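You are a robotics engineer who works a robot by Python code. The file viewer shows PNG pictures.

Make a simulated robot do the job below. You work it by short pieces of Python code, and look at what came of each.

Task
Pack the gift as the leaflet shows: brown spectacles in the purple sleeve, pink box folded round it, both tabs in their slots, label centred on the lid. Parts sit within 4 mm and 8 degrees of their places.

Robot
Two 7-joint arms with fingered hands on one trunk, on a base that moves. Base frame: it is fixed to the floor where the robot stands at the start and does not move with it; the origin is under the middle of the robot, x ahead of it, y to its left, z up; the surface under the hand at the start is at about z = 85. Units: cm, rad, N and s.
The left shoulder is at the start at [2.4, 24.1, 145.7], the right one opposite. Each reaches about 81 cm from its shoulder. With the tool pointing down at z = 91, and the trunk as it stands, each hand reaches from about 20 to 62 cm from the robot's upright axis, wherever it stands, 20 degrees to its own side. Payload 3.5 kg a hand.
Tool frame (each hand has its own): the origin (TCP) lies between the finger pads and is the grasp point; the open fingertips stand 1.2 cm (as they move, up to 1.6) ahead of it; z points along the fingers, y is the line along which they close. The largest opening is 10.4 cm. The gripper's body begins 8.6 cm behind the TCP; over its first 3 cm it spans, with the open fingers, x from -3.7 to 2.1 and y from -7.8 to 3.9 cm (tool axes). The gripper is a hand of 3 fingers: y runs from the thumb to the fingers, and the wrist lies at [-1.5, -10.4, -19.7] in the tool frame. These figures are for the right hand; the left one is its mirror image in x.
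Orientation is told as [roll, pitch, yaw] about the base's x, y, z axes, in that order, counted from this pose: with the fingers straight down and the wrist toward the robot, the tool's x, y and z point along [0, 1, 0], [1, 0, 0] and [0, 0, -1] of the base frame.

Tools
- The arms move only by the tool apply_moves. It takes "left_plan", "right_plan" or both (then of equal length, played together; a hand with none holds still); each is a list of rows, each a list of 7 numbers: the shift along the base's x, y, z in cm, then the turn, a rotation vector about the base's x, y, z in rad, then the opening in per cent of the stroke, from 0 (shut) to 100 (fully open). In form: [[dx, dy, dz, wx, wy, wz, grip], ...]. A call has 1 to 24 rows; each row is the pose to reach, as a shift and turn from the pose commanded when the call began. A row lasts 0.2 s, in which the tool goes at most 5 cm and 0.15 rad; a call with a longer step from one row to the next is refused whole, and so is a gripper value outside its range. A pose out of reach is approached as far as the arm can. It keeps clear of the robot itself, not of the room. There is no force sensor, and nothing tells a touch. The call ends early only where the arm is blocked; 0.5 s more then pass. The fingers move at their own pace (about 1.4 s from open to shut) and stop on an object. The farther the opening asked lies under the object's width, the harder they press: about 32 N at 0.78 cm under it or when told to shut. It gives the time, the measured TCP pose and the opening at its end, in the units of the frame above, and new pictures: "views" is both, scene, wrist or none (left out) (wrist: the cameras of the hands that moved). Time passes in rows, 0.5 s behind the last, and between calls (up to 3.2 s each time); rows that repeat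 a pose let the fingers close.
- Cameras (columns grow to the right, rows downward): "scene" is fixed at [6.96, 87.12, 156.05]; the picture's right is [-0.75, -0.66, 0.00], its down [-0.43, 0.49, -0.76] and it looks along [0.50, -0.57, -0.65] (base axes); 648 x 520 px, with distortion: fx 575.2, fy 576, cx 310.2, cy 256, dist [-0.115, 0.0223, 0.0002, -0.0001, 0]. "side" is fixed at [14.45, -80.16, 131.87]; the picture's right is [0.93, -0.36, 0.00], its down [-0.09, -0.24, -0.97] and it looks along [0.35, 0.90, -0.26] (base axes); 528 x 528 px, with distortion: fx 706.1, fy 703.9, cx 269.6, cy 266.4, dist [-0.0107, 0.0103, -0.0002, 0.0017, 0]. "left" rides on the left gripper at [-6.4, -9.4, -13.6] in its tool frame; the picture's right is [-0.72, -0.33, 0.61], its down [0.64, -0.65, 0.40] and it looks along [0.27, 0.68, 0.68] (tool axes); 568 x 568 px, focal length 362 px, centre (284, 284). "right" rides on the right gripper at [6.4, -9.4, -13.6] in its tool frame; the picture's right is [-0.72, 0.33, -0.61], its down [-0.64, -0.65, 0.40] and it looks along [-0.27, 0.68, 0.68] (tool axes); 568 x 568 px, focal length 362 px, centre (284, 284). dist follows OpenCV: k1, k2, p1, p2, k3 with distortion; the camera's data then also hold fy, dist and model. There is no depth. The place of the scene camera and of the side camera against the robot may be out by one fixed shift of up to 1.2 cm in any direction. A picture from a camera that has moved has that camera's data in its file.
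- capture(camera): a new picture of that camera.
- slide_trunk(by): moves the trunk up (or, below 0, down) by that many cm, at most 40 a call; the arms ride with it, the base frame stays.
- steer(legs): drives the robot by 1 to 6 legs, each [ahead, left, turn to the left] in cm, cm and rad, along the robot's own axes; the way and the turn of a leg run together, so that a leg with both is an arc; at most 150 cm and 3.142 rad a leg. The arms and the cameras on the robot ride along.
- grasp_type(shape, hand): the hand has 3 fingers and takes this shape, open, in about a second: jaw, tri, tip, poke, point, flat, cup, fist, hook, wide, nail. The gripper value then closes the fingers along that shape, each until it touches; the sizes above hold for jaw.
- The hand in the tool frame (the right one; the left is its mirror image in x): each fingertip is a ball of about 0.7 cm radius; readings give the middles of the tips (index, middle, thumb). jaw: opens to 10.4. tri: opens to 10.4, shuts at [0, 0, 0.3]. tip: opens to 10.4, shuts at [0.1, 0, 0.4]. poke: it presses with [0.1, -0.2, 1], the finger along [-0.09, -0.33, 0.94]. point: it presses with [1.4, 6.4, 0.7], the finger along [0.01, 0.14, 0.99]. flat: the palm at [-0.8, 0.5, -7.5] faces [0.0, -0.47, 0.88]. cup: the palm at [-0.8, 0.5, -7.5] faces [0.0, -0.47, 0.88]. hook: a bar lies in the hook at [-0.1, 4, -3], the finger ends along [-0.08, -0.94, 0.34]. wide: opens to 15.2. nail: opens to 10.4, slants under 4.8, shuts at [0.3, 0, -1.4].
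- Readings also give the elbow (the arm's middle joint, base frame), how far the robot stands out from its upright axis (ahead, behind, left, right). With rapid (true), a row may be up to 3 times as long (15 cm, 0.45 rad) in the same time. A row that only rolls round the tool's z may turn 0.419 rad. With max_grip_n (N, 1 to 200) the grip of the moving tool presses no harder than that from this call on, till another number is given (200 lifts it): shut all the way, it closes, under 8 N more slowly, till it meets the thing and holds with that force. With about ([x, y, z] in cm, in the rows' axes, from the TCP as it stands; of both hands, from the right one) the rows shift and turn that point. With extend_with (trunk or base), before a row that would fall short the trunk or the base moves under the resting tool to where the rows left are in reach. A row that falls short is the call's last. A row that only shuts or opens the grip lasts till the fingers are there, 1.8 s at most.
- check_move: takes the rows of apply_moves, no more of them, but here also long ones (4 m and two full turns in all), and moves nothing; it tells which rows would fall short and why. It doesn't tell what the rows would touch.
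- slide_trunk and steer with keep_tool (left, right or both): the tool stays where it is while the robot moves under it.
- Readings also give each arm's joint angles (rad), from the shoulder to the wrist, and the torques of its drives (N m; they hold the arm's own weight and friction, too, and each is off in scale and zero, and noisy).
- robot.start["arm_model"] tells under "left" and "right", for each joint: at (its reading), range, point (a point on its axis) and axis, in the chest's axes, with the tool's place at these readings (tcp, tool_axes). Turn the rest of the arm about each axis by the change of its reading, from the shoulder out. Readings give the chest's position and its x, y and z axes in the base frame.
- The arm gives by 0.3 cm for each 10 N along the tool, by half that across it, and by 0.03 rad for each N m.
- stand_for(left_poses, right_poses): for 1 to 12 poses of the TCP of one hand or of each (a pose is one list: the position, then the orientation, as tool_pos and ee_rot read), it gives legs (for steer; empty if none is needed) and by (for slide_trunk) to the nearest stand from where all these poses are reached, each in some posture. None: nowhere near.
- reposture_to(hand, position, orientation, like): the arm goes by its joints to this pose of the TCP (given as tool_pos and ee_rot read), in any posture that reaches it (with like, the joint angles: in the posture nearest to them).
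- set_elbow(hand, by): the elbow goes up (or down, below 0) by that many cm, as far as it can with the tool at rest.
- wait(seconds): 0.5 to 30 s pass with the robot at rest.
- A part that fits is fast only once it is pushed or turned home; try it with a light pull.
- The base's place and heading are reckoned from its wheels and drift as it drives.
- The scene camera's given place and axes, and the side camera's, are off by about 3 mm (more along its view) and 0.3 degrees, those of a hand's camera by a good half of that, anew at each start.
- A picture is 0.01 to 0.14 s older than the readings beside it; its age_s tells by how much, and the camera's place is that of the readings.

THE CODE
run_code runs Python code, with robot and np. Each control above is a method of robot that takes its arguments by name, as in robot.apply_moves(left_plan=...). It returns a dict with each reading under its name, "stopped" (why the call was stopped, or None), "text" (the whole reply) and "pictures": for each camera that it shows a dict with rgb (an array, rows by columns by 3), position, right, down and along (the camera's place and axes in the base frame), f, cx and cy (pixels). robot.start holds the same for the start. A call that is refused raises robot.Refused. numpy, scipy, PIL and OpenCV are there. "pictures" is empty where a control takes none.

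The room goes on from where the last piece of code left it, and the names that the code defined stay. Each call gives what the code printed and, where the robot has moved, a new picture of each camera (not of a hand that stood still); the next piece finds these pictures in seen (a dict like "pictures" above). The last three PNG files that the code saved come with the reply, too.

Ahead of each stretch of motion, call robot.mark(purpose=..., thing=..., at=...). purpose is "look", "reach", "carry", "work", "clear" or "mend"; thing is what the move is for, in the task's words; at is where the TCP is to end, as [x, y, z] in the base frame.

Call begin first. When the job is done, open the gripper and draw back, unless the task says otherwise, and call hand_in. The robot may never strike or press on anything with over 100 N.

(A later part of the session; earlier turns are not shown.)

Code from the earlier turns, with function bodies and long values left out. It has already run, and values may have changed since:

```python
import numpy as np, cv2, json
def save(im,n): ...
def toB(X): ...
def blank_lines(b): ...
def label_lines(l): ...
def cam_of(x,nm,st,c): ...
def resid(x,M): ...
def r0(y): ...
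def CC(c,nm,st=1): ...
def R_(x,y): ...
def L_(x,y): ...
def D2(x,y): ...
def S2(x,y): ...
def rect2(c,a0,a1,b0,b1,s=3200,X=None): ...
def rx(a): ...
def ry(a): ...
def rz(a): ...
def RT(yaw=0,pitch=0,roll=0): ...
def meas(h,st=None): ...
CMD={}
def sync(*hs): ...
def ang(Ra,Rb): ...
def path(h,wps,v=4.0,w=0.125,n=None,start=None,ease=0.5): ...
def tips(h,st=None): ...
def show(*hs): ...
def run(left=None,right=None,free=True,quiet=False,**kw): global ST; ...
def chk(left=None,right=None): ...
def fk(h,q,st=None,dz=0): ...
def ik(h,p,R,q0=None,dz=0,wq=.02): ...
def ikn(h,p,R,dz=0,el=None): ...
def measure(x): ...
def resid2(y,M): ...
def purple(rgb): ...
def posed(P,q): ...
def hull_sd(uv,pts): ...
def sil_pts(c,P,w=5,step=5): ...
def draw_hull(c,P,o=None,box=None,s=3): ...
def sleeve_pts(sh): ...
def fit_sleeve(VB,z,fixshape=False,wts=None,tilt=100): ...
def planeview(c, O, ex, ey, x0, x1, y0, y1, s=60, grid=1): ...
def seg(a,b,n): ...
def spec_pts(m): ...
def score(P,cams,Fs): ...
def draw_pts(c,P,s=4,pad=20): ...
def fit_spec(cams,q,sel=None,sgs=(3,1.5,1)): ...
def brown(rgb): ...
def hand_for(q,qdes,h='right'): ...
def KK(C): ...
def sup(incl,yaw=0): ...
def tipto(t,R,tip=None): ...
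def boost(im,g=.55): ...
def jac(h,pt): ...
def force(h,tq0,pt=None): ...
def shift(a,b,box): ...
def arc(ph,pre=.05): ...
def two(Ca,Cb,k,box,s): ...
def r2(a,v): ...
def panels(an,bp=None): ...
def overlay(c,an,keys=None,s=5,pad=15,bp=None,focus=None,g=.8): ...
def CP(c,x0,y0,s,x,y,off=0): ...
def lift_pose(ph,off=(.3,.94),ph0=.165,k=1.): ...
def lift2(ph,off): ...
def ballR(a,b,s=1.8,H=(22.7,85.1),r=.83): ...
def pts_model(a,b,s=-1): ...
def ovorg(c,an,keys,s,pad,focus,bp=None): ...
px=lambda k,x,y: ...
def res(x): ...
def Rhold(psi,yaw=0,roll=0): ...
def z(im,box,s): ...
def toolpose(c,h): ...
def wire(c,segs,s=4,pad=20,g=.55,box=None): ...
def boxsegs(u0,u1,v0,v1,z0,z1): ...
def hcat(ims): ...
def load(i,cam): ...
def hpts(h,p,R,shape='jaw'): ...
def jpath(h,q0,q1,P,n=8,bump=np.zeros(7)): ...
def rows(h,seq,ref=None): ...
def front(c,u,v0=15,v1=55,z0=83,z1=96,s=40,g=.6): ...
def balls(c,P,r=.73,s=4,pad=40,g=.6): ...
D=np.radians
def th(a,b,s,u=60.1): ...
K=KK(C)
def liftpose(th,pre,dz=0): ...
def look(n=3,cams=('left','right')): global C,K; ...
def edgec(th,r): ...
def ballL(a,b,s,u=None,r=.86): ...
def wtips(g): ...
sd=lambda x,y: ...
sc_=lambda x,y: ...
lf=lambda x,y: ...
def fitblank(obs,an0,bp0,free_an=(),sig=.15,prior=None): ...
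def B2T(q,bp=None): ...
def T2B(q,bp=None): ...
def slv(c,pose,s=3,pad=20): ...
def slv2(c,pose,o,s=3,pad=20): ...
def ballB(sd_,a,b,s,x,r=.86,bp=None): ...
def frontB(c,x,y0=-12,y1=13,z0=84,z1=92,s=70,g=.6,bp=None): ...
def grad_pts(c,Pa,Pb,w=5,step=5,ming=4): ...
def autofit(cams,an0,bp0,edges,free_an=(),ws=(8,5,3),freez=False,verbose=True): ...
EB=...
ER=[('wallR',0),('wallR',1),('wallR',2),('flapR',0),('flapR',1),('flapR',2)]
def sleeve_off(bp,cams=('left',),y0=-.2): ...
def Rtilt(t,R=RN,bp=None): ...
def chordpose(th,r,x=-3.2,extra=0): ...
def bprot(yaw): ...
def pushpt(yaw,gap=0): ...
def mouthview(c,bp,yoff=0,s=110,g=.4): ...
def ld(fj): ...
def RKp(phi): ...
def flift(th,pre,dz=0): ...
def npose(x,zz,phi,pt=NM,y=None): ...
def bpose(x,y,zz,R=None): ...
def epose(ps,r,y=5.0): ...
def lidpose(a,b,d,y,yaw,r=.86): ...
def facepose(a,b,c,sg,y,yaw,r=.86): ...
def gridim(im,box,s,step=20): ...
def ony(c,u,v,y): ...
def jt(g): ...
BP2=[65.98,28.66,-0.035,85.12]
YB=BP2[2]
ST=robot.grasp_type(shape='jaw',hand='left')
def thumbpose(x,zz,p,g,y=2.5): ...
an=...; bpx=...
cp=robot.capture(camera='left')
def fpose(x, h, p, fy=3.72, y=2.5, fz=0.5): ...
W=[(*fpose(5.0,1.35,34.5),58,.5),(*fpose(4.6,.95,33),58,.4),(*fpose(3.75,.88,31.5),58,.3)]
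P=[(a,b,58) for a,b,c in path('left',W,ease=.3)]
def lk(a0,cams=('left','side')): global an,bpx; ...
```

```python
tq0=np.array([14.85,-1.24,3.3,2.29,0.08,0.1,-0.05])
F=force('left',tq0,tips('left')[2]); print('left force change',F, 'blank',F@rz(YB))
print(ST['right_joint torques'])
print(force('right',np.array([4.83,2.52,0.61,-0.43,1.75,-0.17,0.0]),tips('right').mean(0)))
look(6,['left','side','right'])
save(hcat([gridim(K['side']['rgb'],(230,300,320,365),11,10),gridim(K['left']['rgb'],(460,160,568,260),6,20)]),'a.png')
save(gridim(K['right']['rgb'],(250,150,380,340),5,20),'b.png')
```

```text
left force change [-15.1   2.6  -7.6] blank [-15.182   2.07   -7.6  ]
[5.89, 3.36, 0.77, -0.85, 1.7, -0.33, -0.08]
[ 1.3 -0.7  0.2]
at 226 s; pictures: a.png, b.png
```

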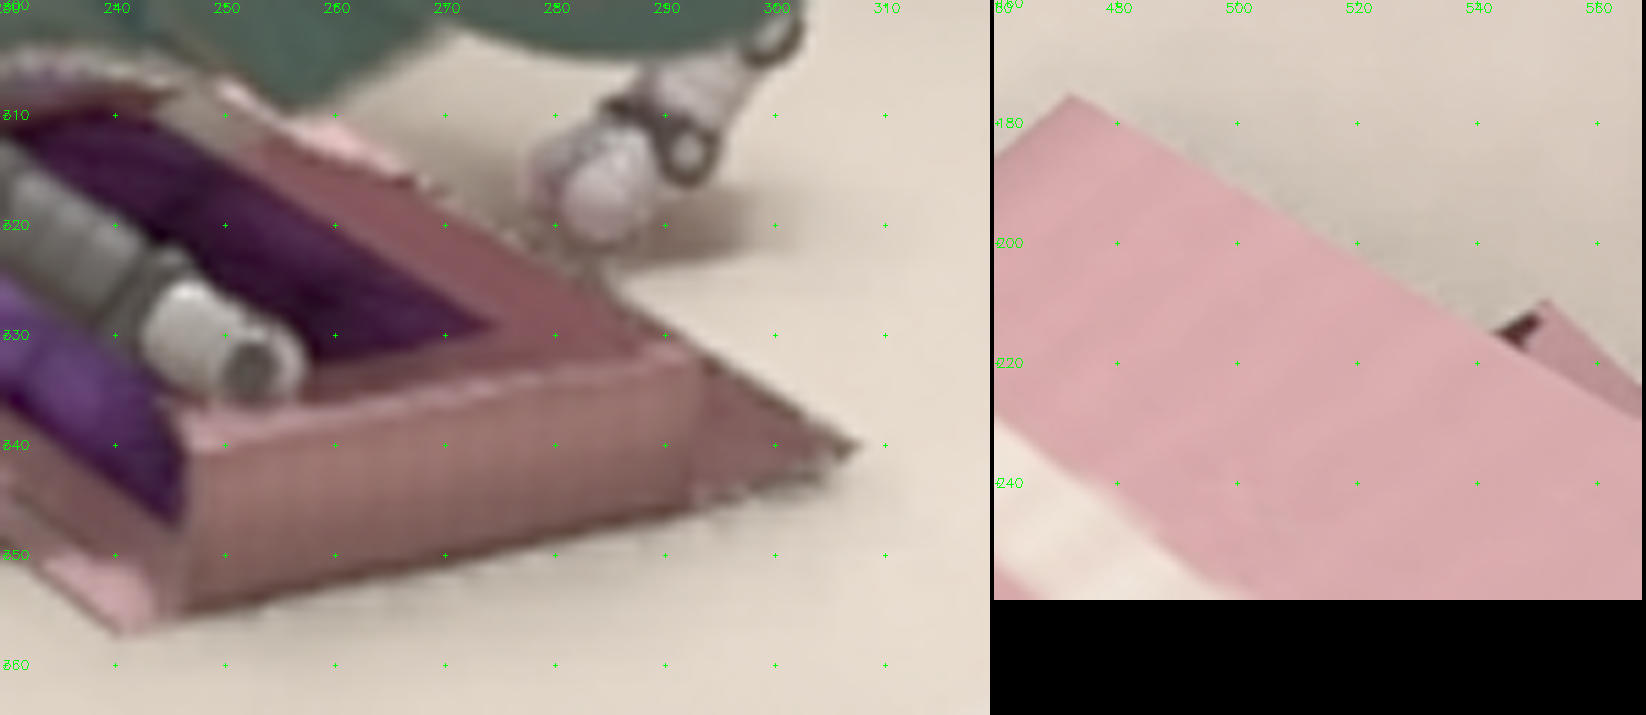

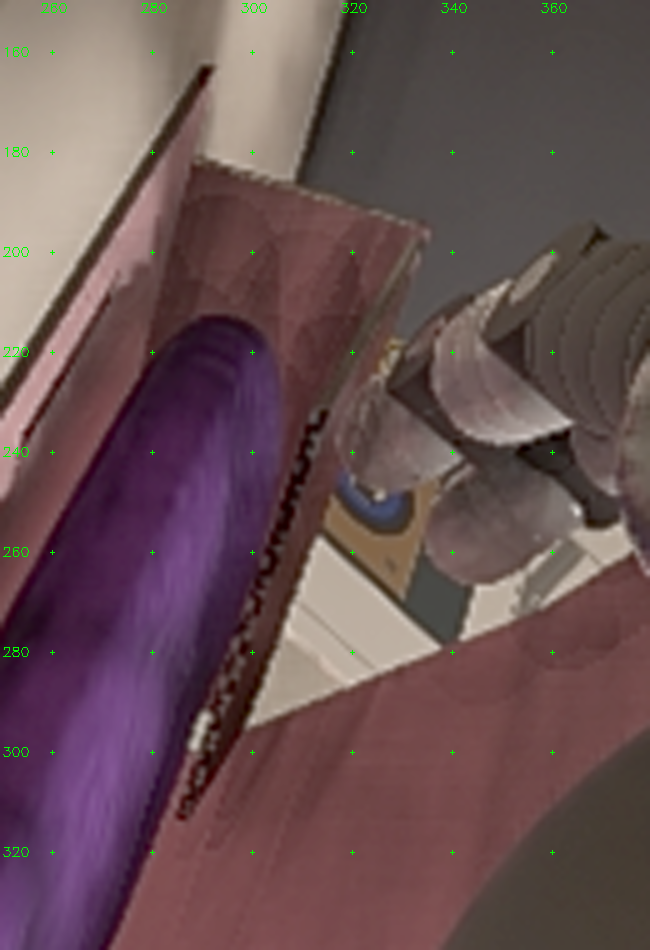

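```python
BP2=[65.88,28.58,-0.032,85.12]; ex=rz(BP2[2])[:,0]; ey=rz(BP2[2])[:,1]; YB=BP2[2]
FT=np.array([.25,3.735,.37]); TH=np.array([.04,-3.86,.32])
def fpose(x,h,p,y=2.5):
    R=RT(YB,D(p)); return tipto(B2T([x,y,85.1+h]),R,FT),R
print('cmd now',(T2B(CMD['left'][0]+np.array([FT,TH])@CMD['left'][1].T)-[0,0,85.1]).round(2).tolist())
W=[(*fpose(3.7,.47,37),58,.3),(*fpose(3.28,.75,39.2),58,.25),(*fpose(3.1,1.55,39.5),58,.3),(*fpose(2.85,2.1,39.5),58,.3)]
for w in W: print((T2B(w[0]+np.array([FT,TH])@w[1].T)-[0,0,85.1]).round(2).tolist())
P=path('left',W,w=.05,ease=.2); print(len(P))
robot.mark(purpose='work',thing='fold back wall of the pink box up',at=toB(W[-1][0]).tolist())
run(left=P,free=False)
lk((27,114,10))
print('F',force('left',tq0,tips('left')[:2].mean(0))@rz(YB))
```

```text
cmd now [[3.94, 2.6, 0.98], [-2.51, 2.41, 4.99]]
[[3.7, 2.5, 0.47], [-2.34, 2.29, 5.08]]
[[3.28, 2.5, 0.75], [-2.57, 2.29, 5.59]]
[[3.1, 2.5, 1.55], [-2.73, 2.29, 6.42]]
[[2.85, 2.5, 2.1], [-2.98, 2.29, 6.97]]
10
left tcp [66.55 30.95 89.59] rpy [-0.002  0.679 -0.038] err [ 0.4   0.13 -0.27] [-0.002 -0.01  -0.005] w 6.26 jaw
   tips [[69.26, 30.29, 86.92], [69.21, 31.92, 86.99], [63.33, 31.08, 91.69]] tool [[-0.56, 3.8, 0.36], [1.07, 3.67, 0.38], [0.01, -3.83, 0.39]]
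   q [1.091, 0.105, -1.218, 1.185, 0.981, -1.614, 0.939] tq [12.23, -1.89, 2.59, 2.88, 1.38, -1.04, -0.13] elbow [ 53.  54. 112.]
t 228.5 chest [ 24.9  29.6 127.6] stopped None
L [[3.32, 1.82, 1.82], [3.22, 3.45, 1.89], [-2.63, 2.42, 6.59]] R [[-7.66, 8.28, 3.54], [-6.85, 8.28, 5.0], [-7.65, -8.47, 3.49]]
bp [65.871 28.63  -0.032 85.12 ] an [ 82.  103.   89.   92.   29.  114.9  10. ] n 211 med 0.42
F [-6.928  0.779  0.8  ]
at 228 s; pictures: scene, left, side, a.png, b.png
```

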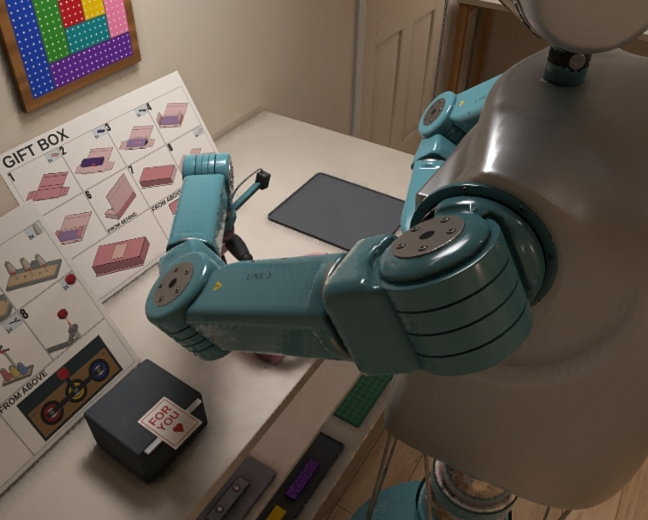

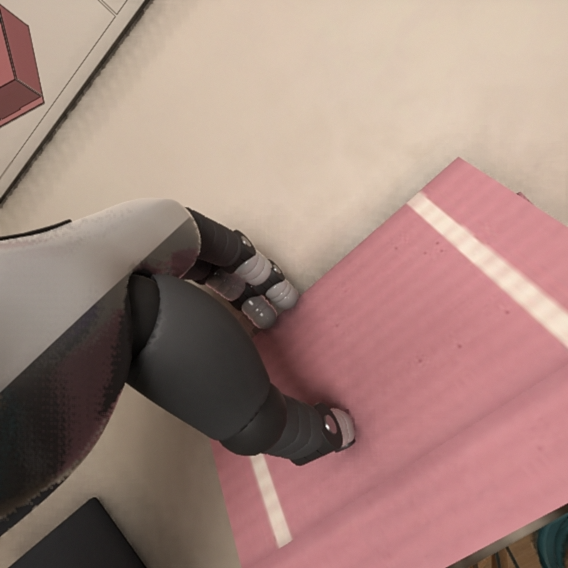

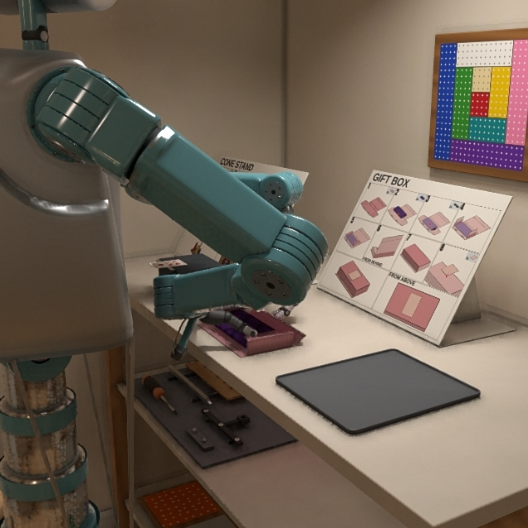

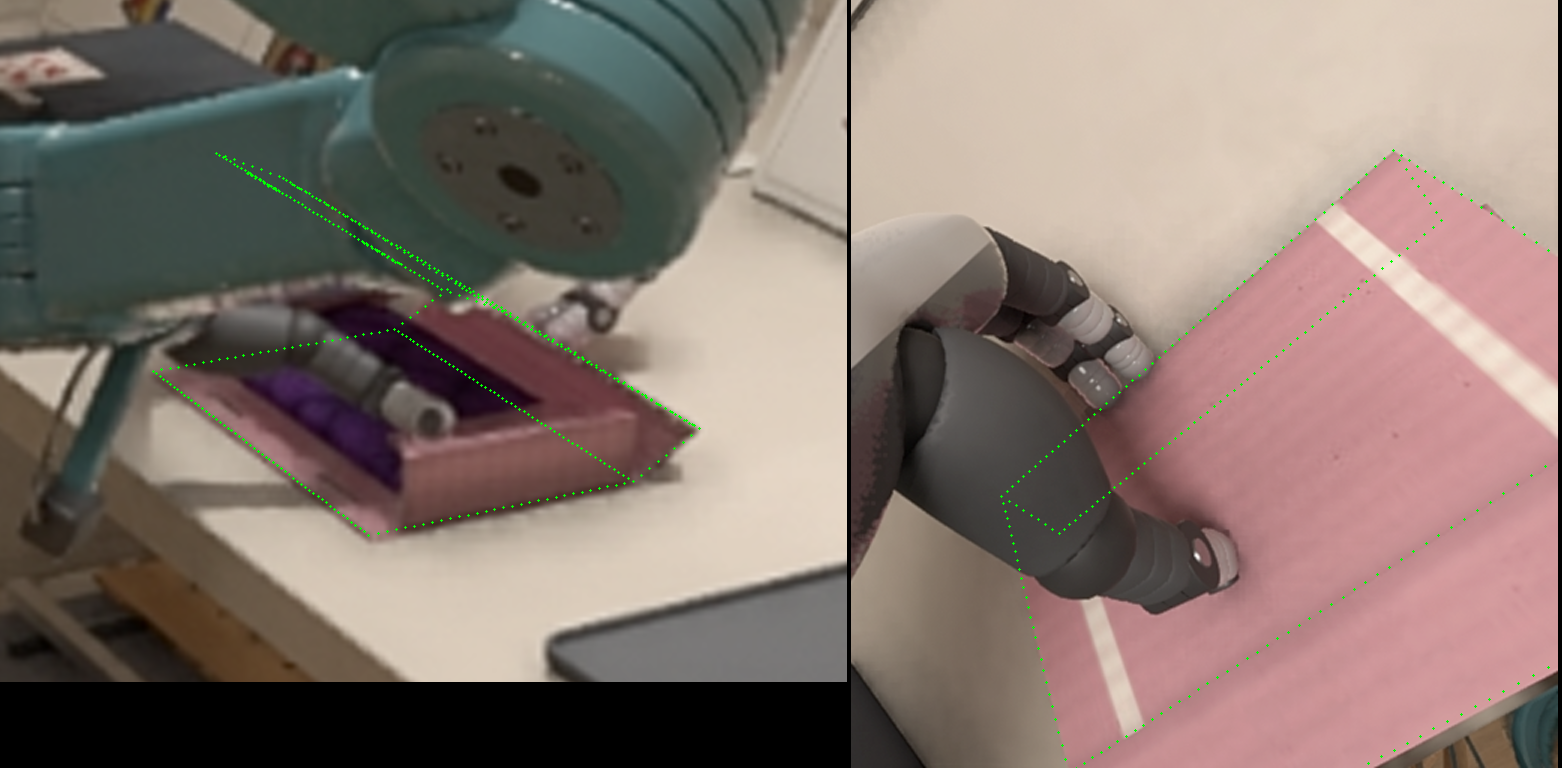

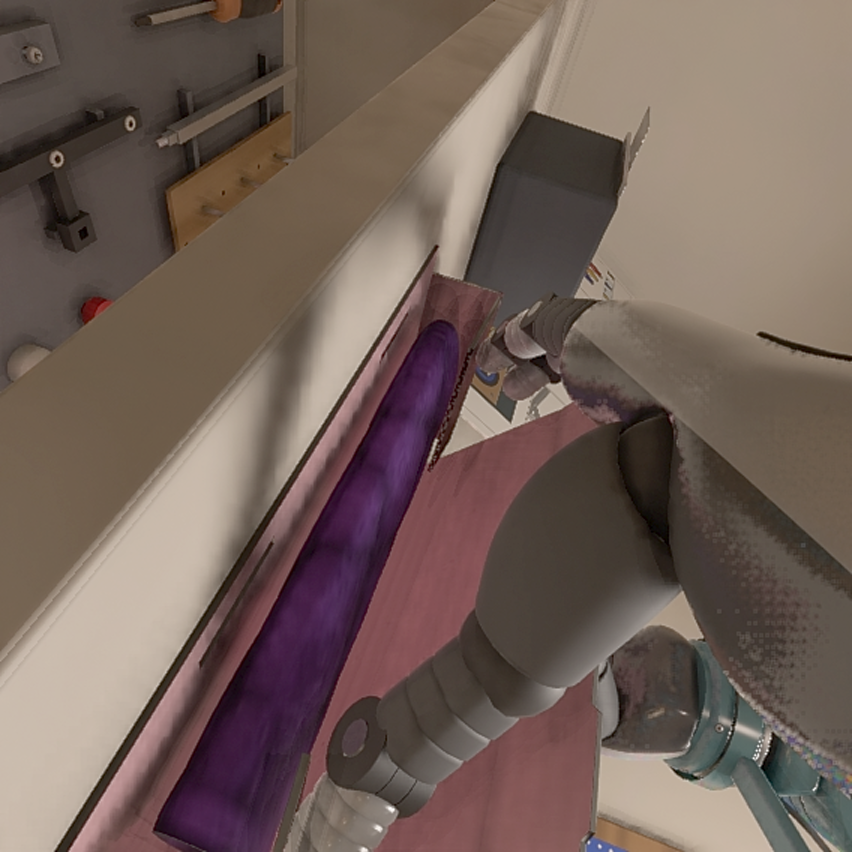

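```python
look(8,['left','side'])
save(hcat([balls(K['side'],tips('left')[:2],s=12,pad=25),balls(K['left'],tips('left')[:2],s=7,pad=35)]),'a.png')
save(hcat([z(K['side']['rgb'],(260,292,315,350),14),z(K['left']['rgb'],(235,260,325,345),9)]),'b.png')
```

```text
at 228 s; pictures: a.png, b.png
```

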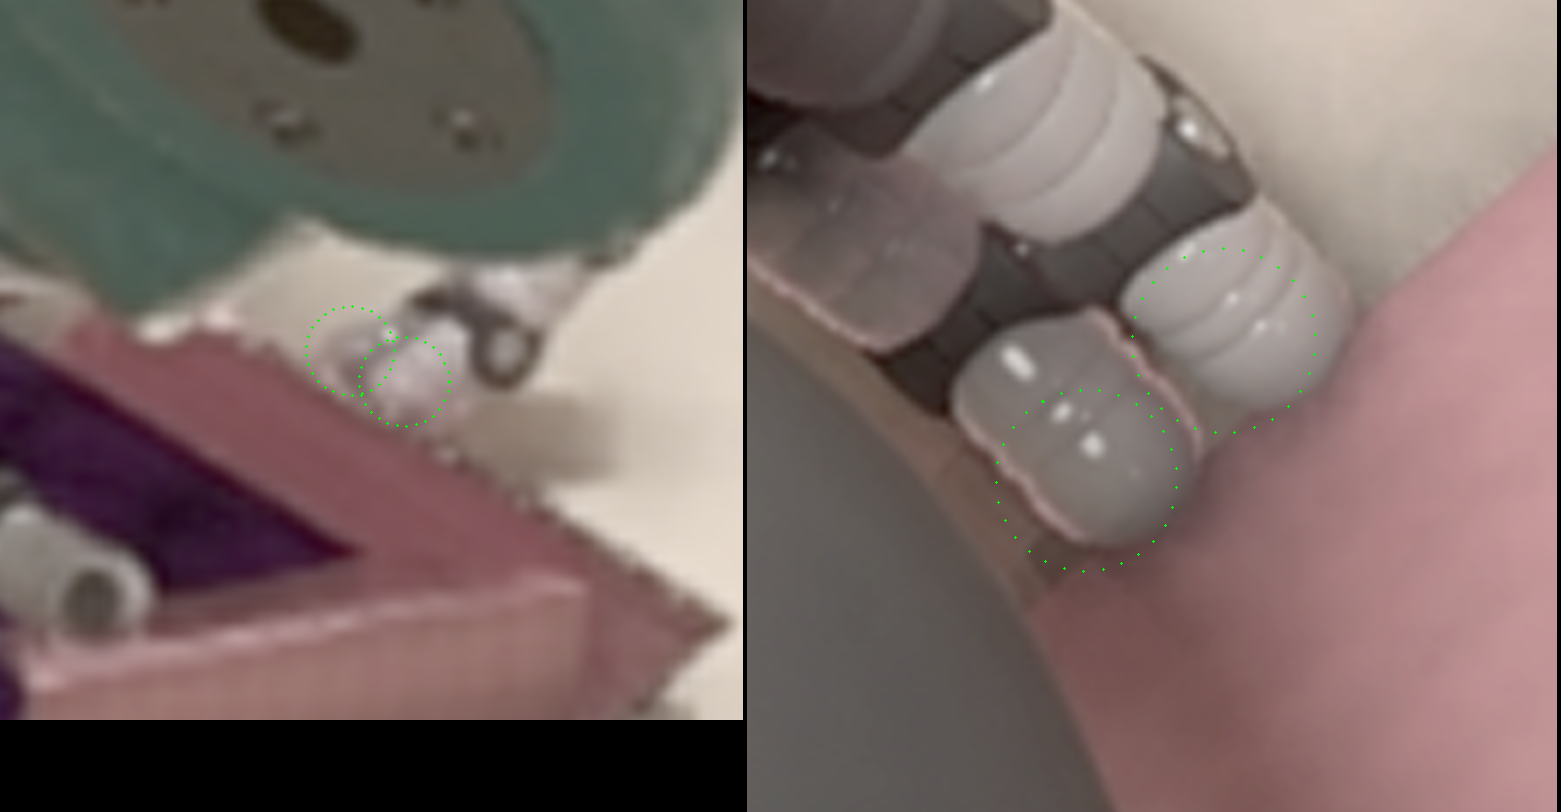

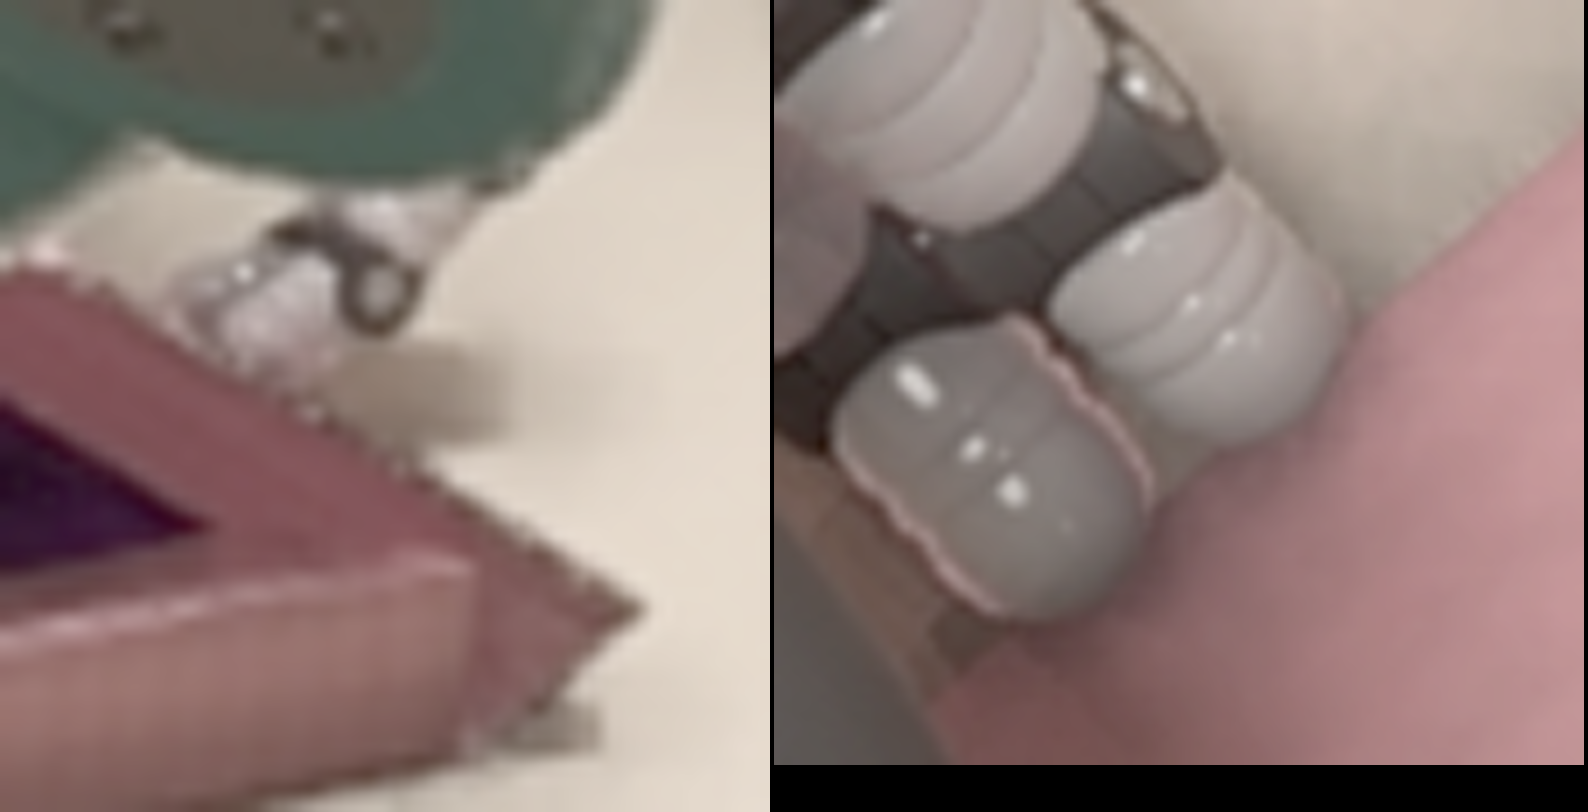

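```python
W=[(*fpose(3.17*np.cos(D(a))+ox,3.17*np.sin(D(a))+oz,p),58,.5) for a,ox,oz,p in((45,.06,.48,39.5),(60,.02,.33,39.5),(75,-.03,.2,39.5),(91,-.1,.05,39.5))]
P=path('left',W,w=.05,ease=.3); print(len(P))
robot.mark(purpose='work',thing='fold back wall of the pink box up',at=toB(W[-1][0]).tolist())
run(left=P,free=False)
lk((88,60,10))
print('F',force('left',tq0,tips('left')[:2].mean(0))@rz(YB)); print(ST['right_joint torques'])
```

```text
8
left tcp [63.55 30.79 90.66] rpy [ 0.     0.679 -0.036] err [ 0.4  -0.13 -0.32] [-0.    -0.01  -0.004] w 6.12 jaw
   tips [[66.23, 30.12, 87.95], [66.43, 31.8, 87.89], [60.44, 30.93, 92.84]] tool [[-0.57, 3.8, 0.42], [1.11, 3.95, 0.37], [0.03, -3.8, 0.26]]
   q [1.058, 0.162, -1.213, 1.372, 0.981, -1.682, 1.044] tq [11.81, -2.05, 2.88, 2.57, 1.07, -0.44, -0.1] elbow [ 53.  56. 111.]
t 230.6 chest [ 24.9  29.6 127.6] stopped None
L [[0.3, 1.55, 2.85], [0.45, 3.23, 2.79], [-5.52, 2.18, 7.74]] R [[-7.66, 8.28, 3.53], [-6.85, 8.28, 4.99], [-7.65, -8.47, 3.48]]
bp [65.746 28.623 -0.026 85.12 ] an [ 82.  103.   89.   92.   92.8  60.2  10. ] n 225 med 0.54
F [-4.791 -0.353 -1.7  ]
[5.49, 3.27, 1.16, -0.81, 1.71, -0.39, 0.01]
at 231 s; pictures: scene, left, side, a.png, b.png
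```

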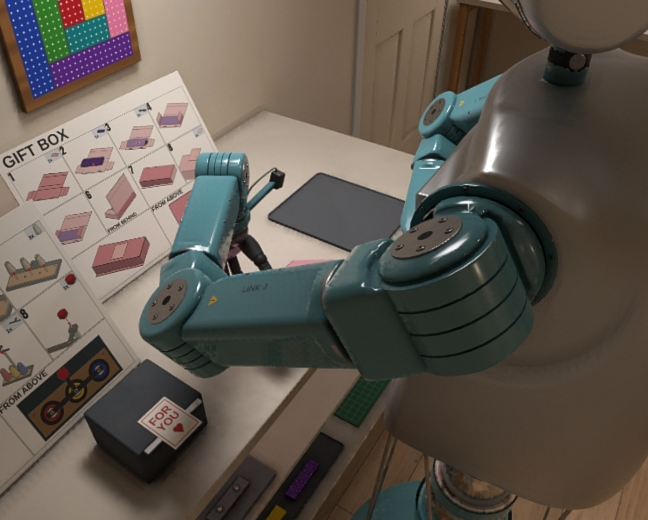

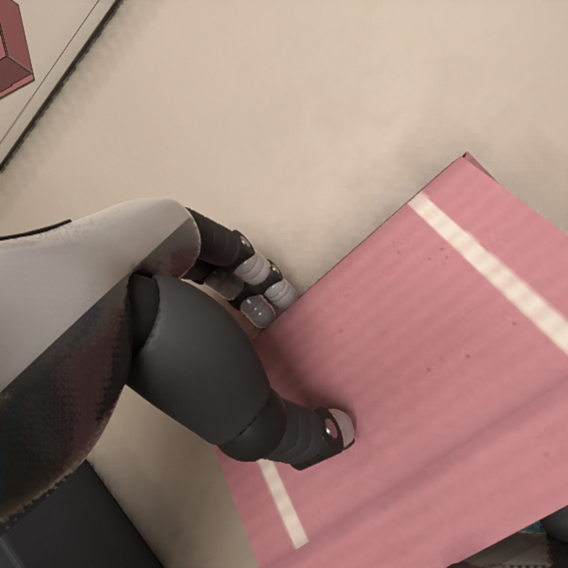

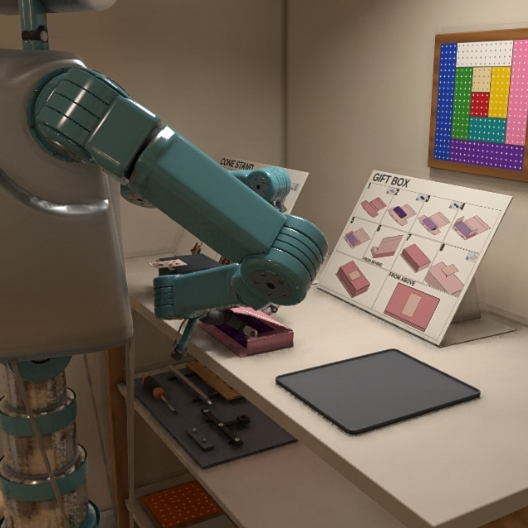

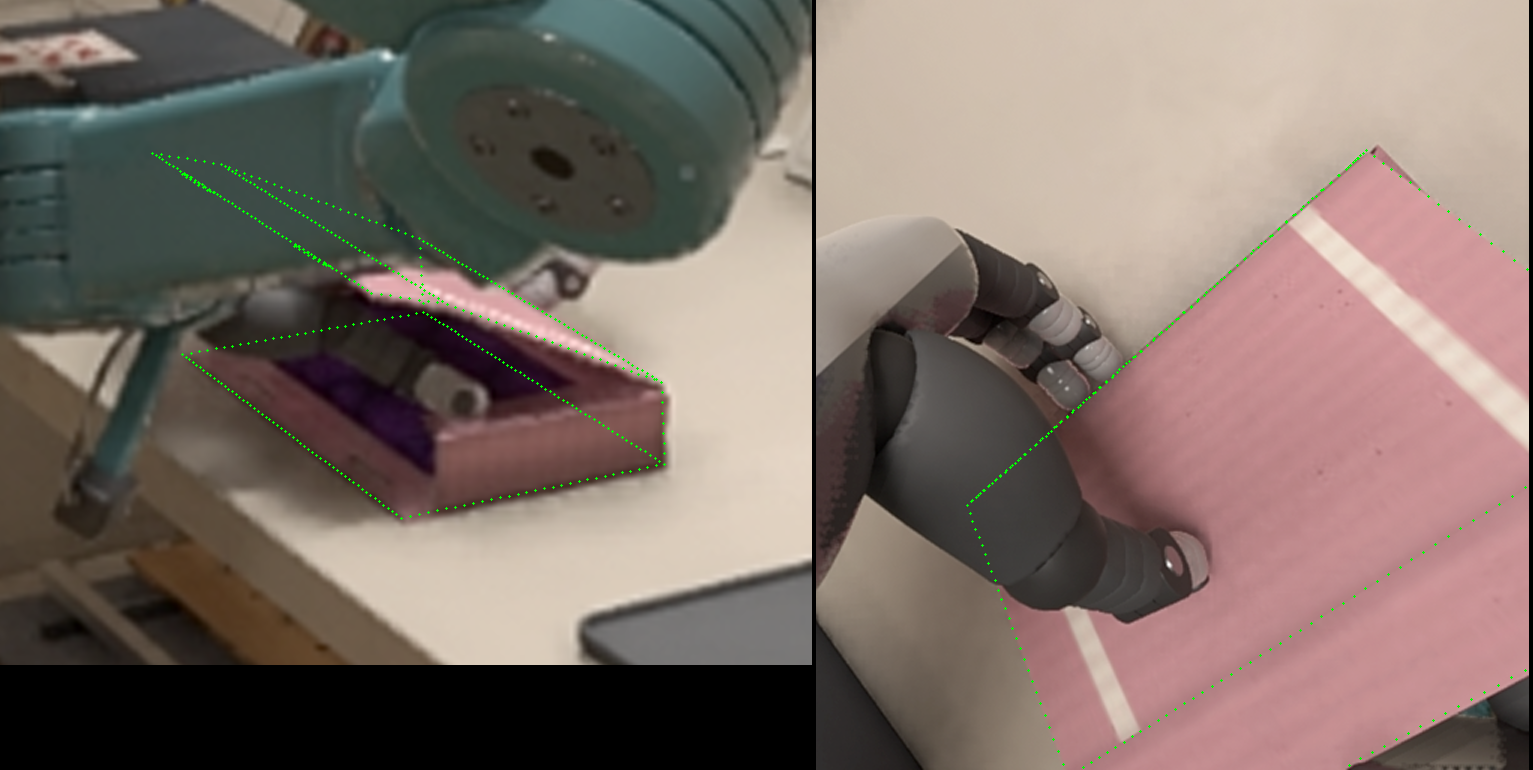

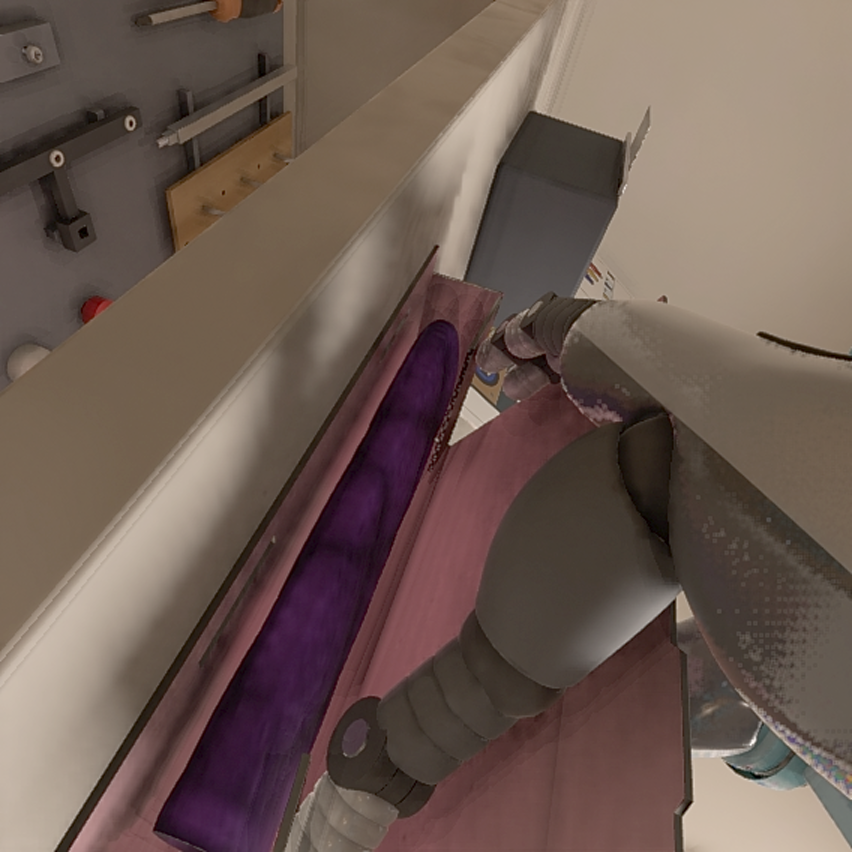

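```python
W=[(*fpose(1.7,2.8,39.5),58,.9),(*fpose(3.2,2.3,39.5),58,1.0),(*fpose(7.0,2.4,40),58,1.8)]
P=path('left',W,ease=.3)
Pe=fpose(7.0,2.0,42)
P=P+[(P[-1][0],P[-1][1],8),(Pe[0],Pe[1],8),(Pe[0],Pe[1],8)]
P=P[:-3]+[(a,b,8) for a,b,c in path('left',[(*Pe,8)],n=4,start=(P[-4][0],P[-4][1],8))]
print(len(P)); chk(left=P)
robot.mark(purpose='reach',thing='rear top corner of the pink box',at=toB(Pe[0]).tolist())
run(left=P,free=False)
lk((47,67,10))
```

```text
11
every row is in reach
left fingertips at the last pose, as now bent (base frame): [[67.8, 40.5, 86.8], [67.6, 42.2, 86.8], [62.2, 40.5, 92.0]]
left tcp [70.59 30.52 89.61] rpy [-0.006  0.734 -0.037] err [ 0.17 -0.16 -0.26] [-0.004  0.001 -0.001] w 1.16 jaw
   tips [[71.11, 29.85, 88.72], [71.21, 31.56, 88.57], [69.51, 30.49, 90.21]] tool [[-0.65, 1.0, 0.3], [1.06, 1.13, 0.38], [-0.07, -1.2, 0.28]]
   q [1.203, -0.049, -1.234, 0.759, 1.073, -1.539, 0.726] tq [16.08, -1.59, 2.75, 2.58, 0.11, 0.11, -0.01] elbow [ 55.  49. 115.]
t 233.5 chest [ 24.9  29.5 127.8] stopped None
L [[5.19, 1.44, 3.62], [5.23, 3.15, 3.47], [3.57, 2.03, 5.11]] R [[-7.74, 8.31, 3.53], [-6.81, 8.29, 4.98], [-7.65, -8.43, 3.55]]
bp [65.731 28.686 -0.028 85.12 ] an [ 82.  103.   89.   92.   45.3  81.1  10. ] n 183 med 0.39
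at 233 s; pictures: scene, left, side, a.png, b.png
```

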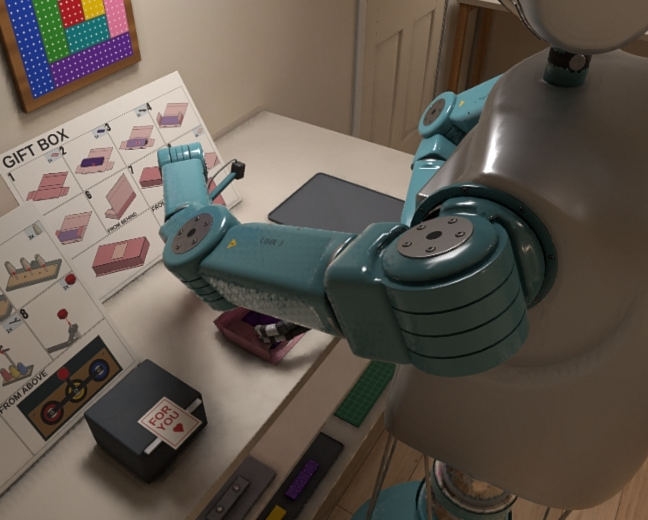

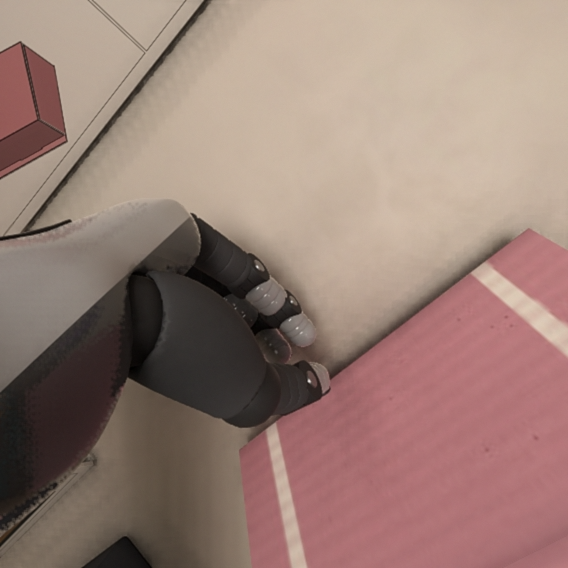

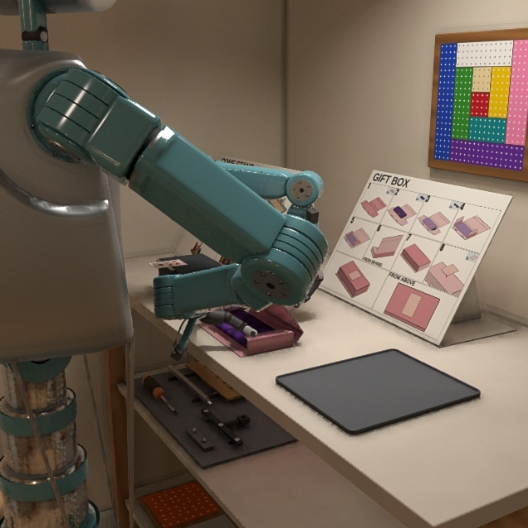

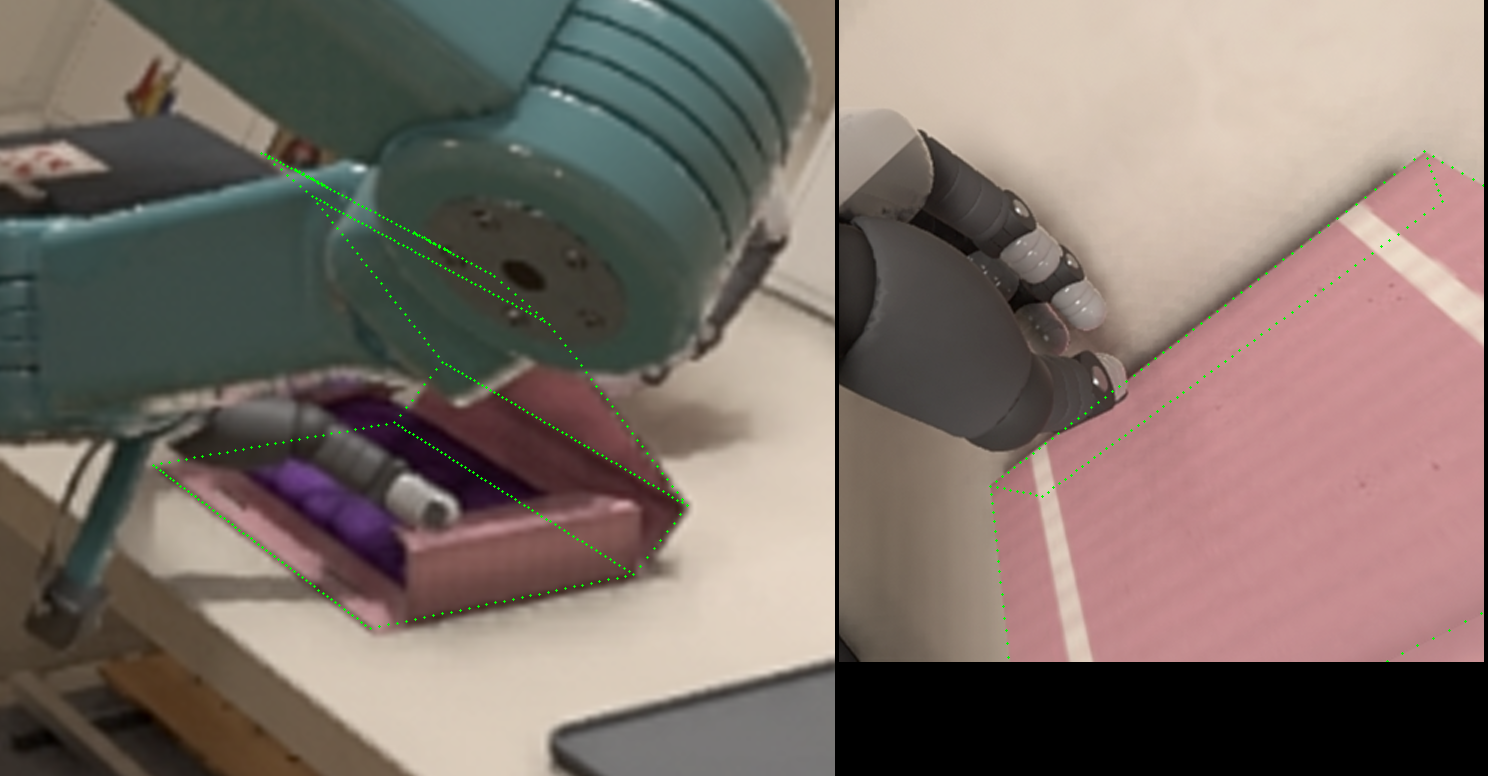

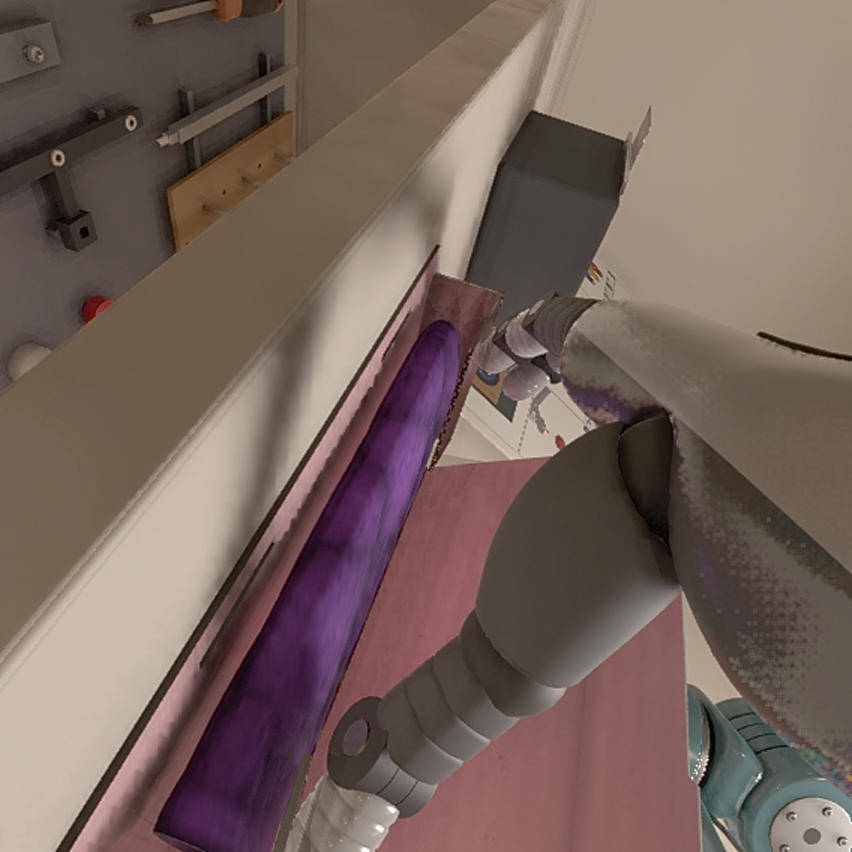

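```python
FT=np.array([.2,1.06,.34]); TH=np.array([-.07,-1.2,.28]); tq0=np.array(ST['left_joint torques']); qf=np.array(ST['left_joint angles'])
W=[(*fpose(3.5,2.65,45),8,.9),(*fpose(2.49,2.49,47),8,.6),(*fpose(1.73,2.95,49),8,.55),(*fpose(.87,3.16,51),8,.55),(*fpose(-.1,3.1,53),8,.5),(*fpose(-.15,2.65,53),8,.3)]
P=path('left',W,w=.05,ease=.3); print(len(P)); chk(left=P)
robot.mark(purpose='work',thing='hold back wall of the pink box upright',at=toB(W[-1][0]).tolist())
run(left=P,free=False)
lk((90,62,10))
print('F',force('left',tq0,tips('left').mean(0))@rz(YB)); print(ST['right_joint torques'])
```

```text
12
every row is in reach
left fingertips at the last pose, as now bent (base frame): [[60.7, 39.7, 87.6], [60.5, 41.4, 87.5], [59.4, 40.1, 89.4]]
left tcp [66.15 30.66 88.77] rpy [-0.     0.915 -0.035] err [ 0.72 -0.24 -0.03] [-0.    -0.01  -0.003] w 0.79 jaw
   tips [[66.42, 30.06, 87.65], [66.54, 31.8, 87.84], [65.21, 30.71, 89.63]] tool [[-0.59, 1.06, 0.46], [1.15, 0.95, 0.29], [0.02, -1.26, 0.23]]
   q [1.208, -0.038, -1.37, 0.742, 1.299, -1.588, 0.735] tq [10.25, -2.92, 1.61, 2.09, 1.97, -2.46, -0.11] elbow [ 55.  49. 116.]
t 236.4 chest [ 24.9  29.6 127.7] stopped None
L [[0.49, 1.5, 2.55], [0.56, 3.23, 2.74], [-0.74, 2.11, 4.53]] R [[-7.65, 8.34, 3.49], [-6.87, 8.26, 4.98], [-7.64, -8.46, 3.55]]
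bp [65.833 28.611 -0.03  85.12 ] an [ 82.  103.   89.   92.   95.1  56.9  10. ] n 210 med 0.53
F [-14.476   2.138  -0.2  ]
[6.41, 3.53, 0.9, -0.83, 1.57, -0.32, 0.1]
at 236 s; pictures: scene, left, side, a.png, b.png
```

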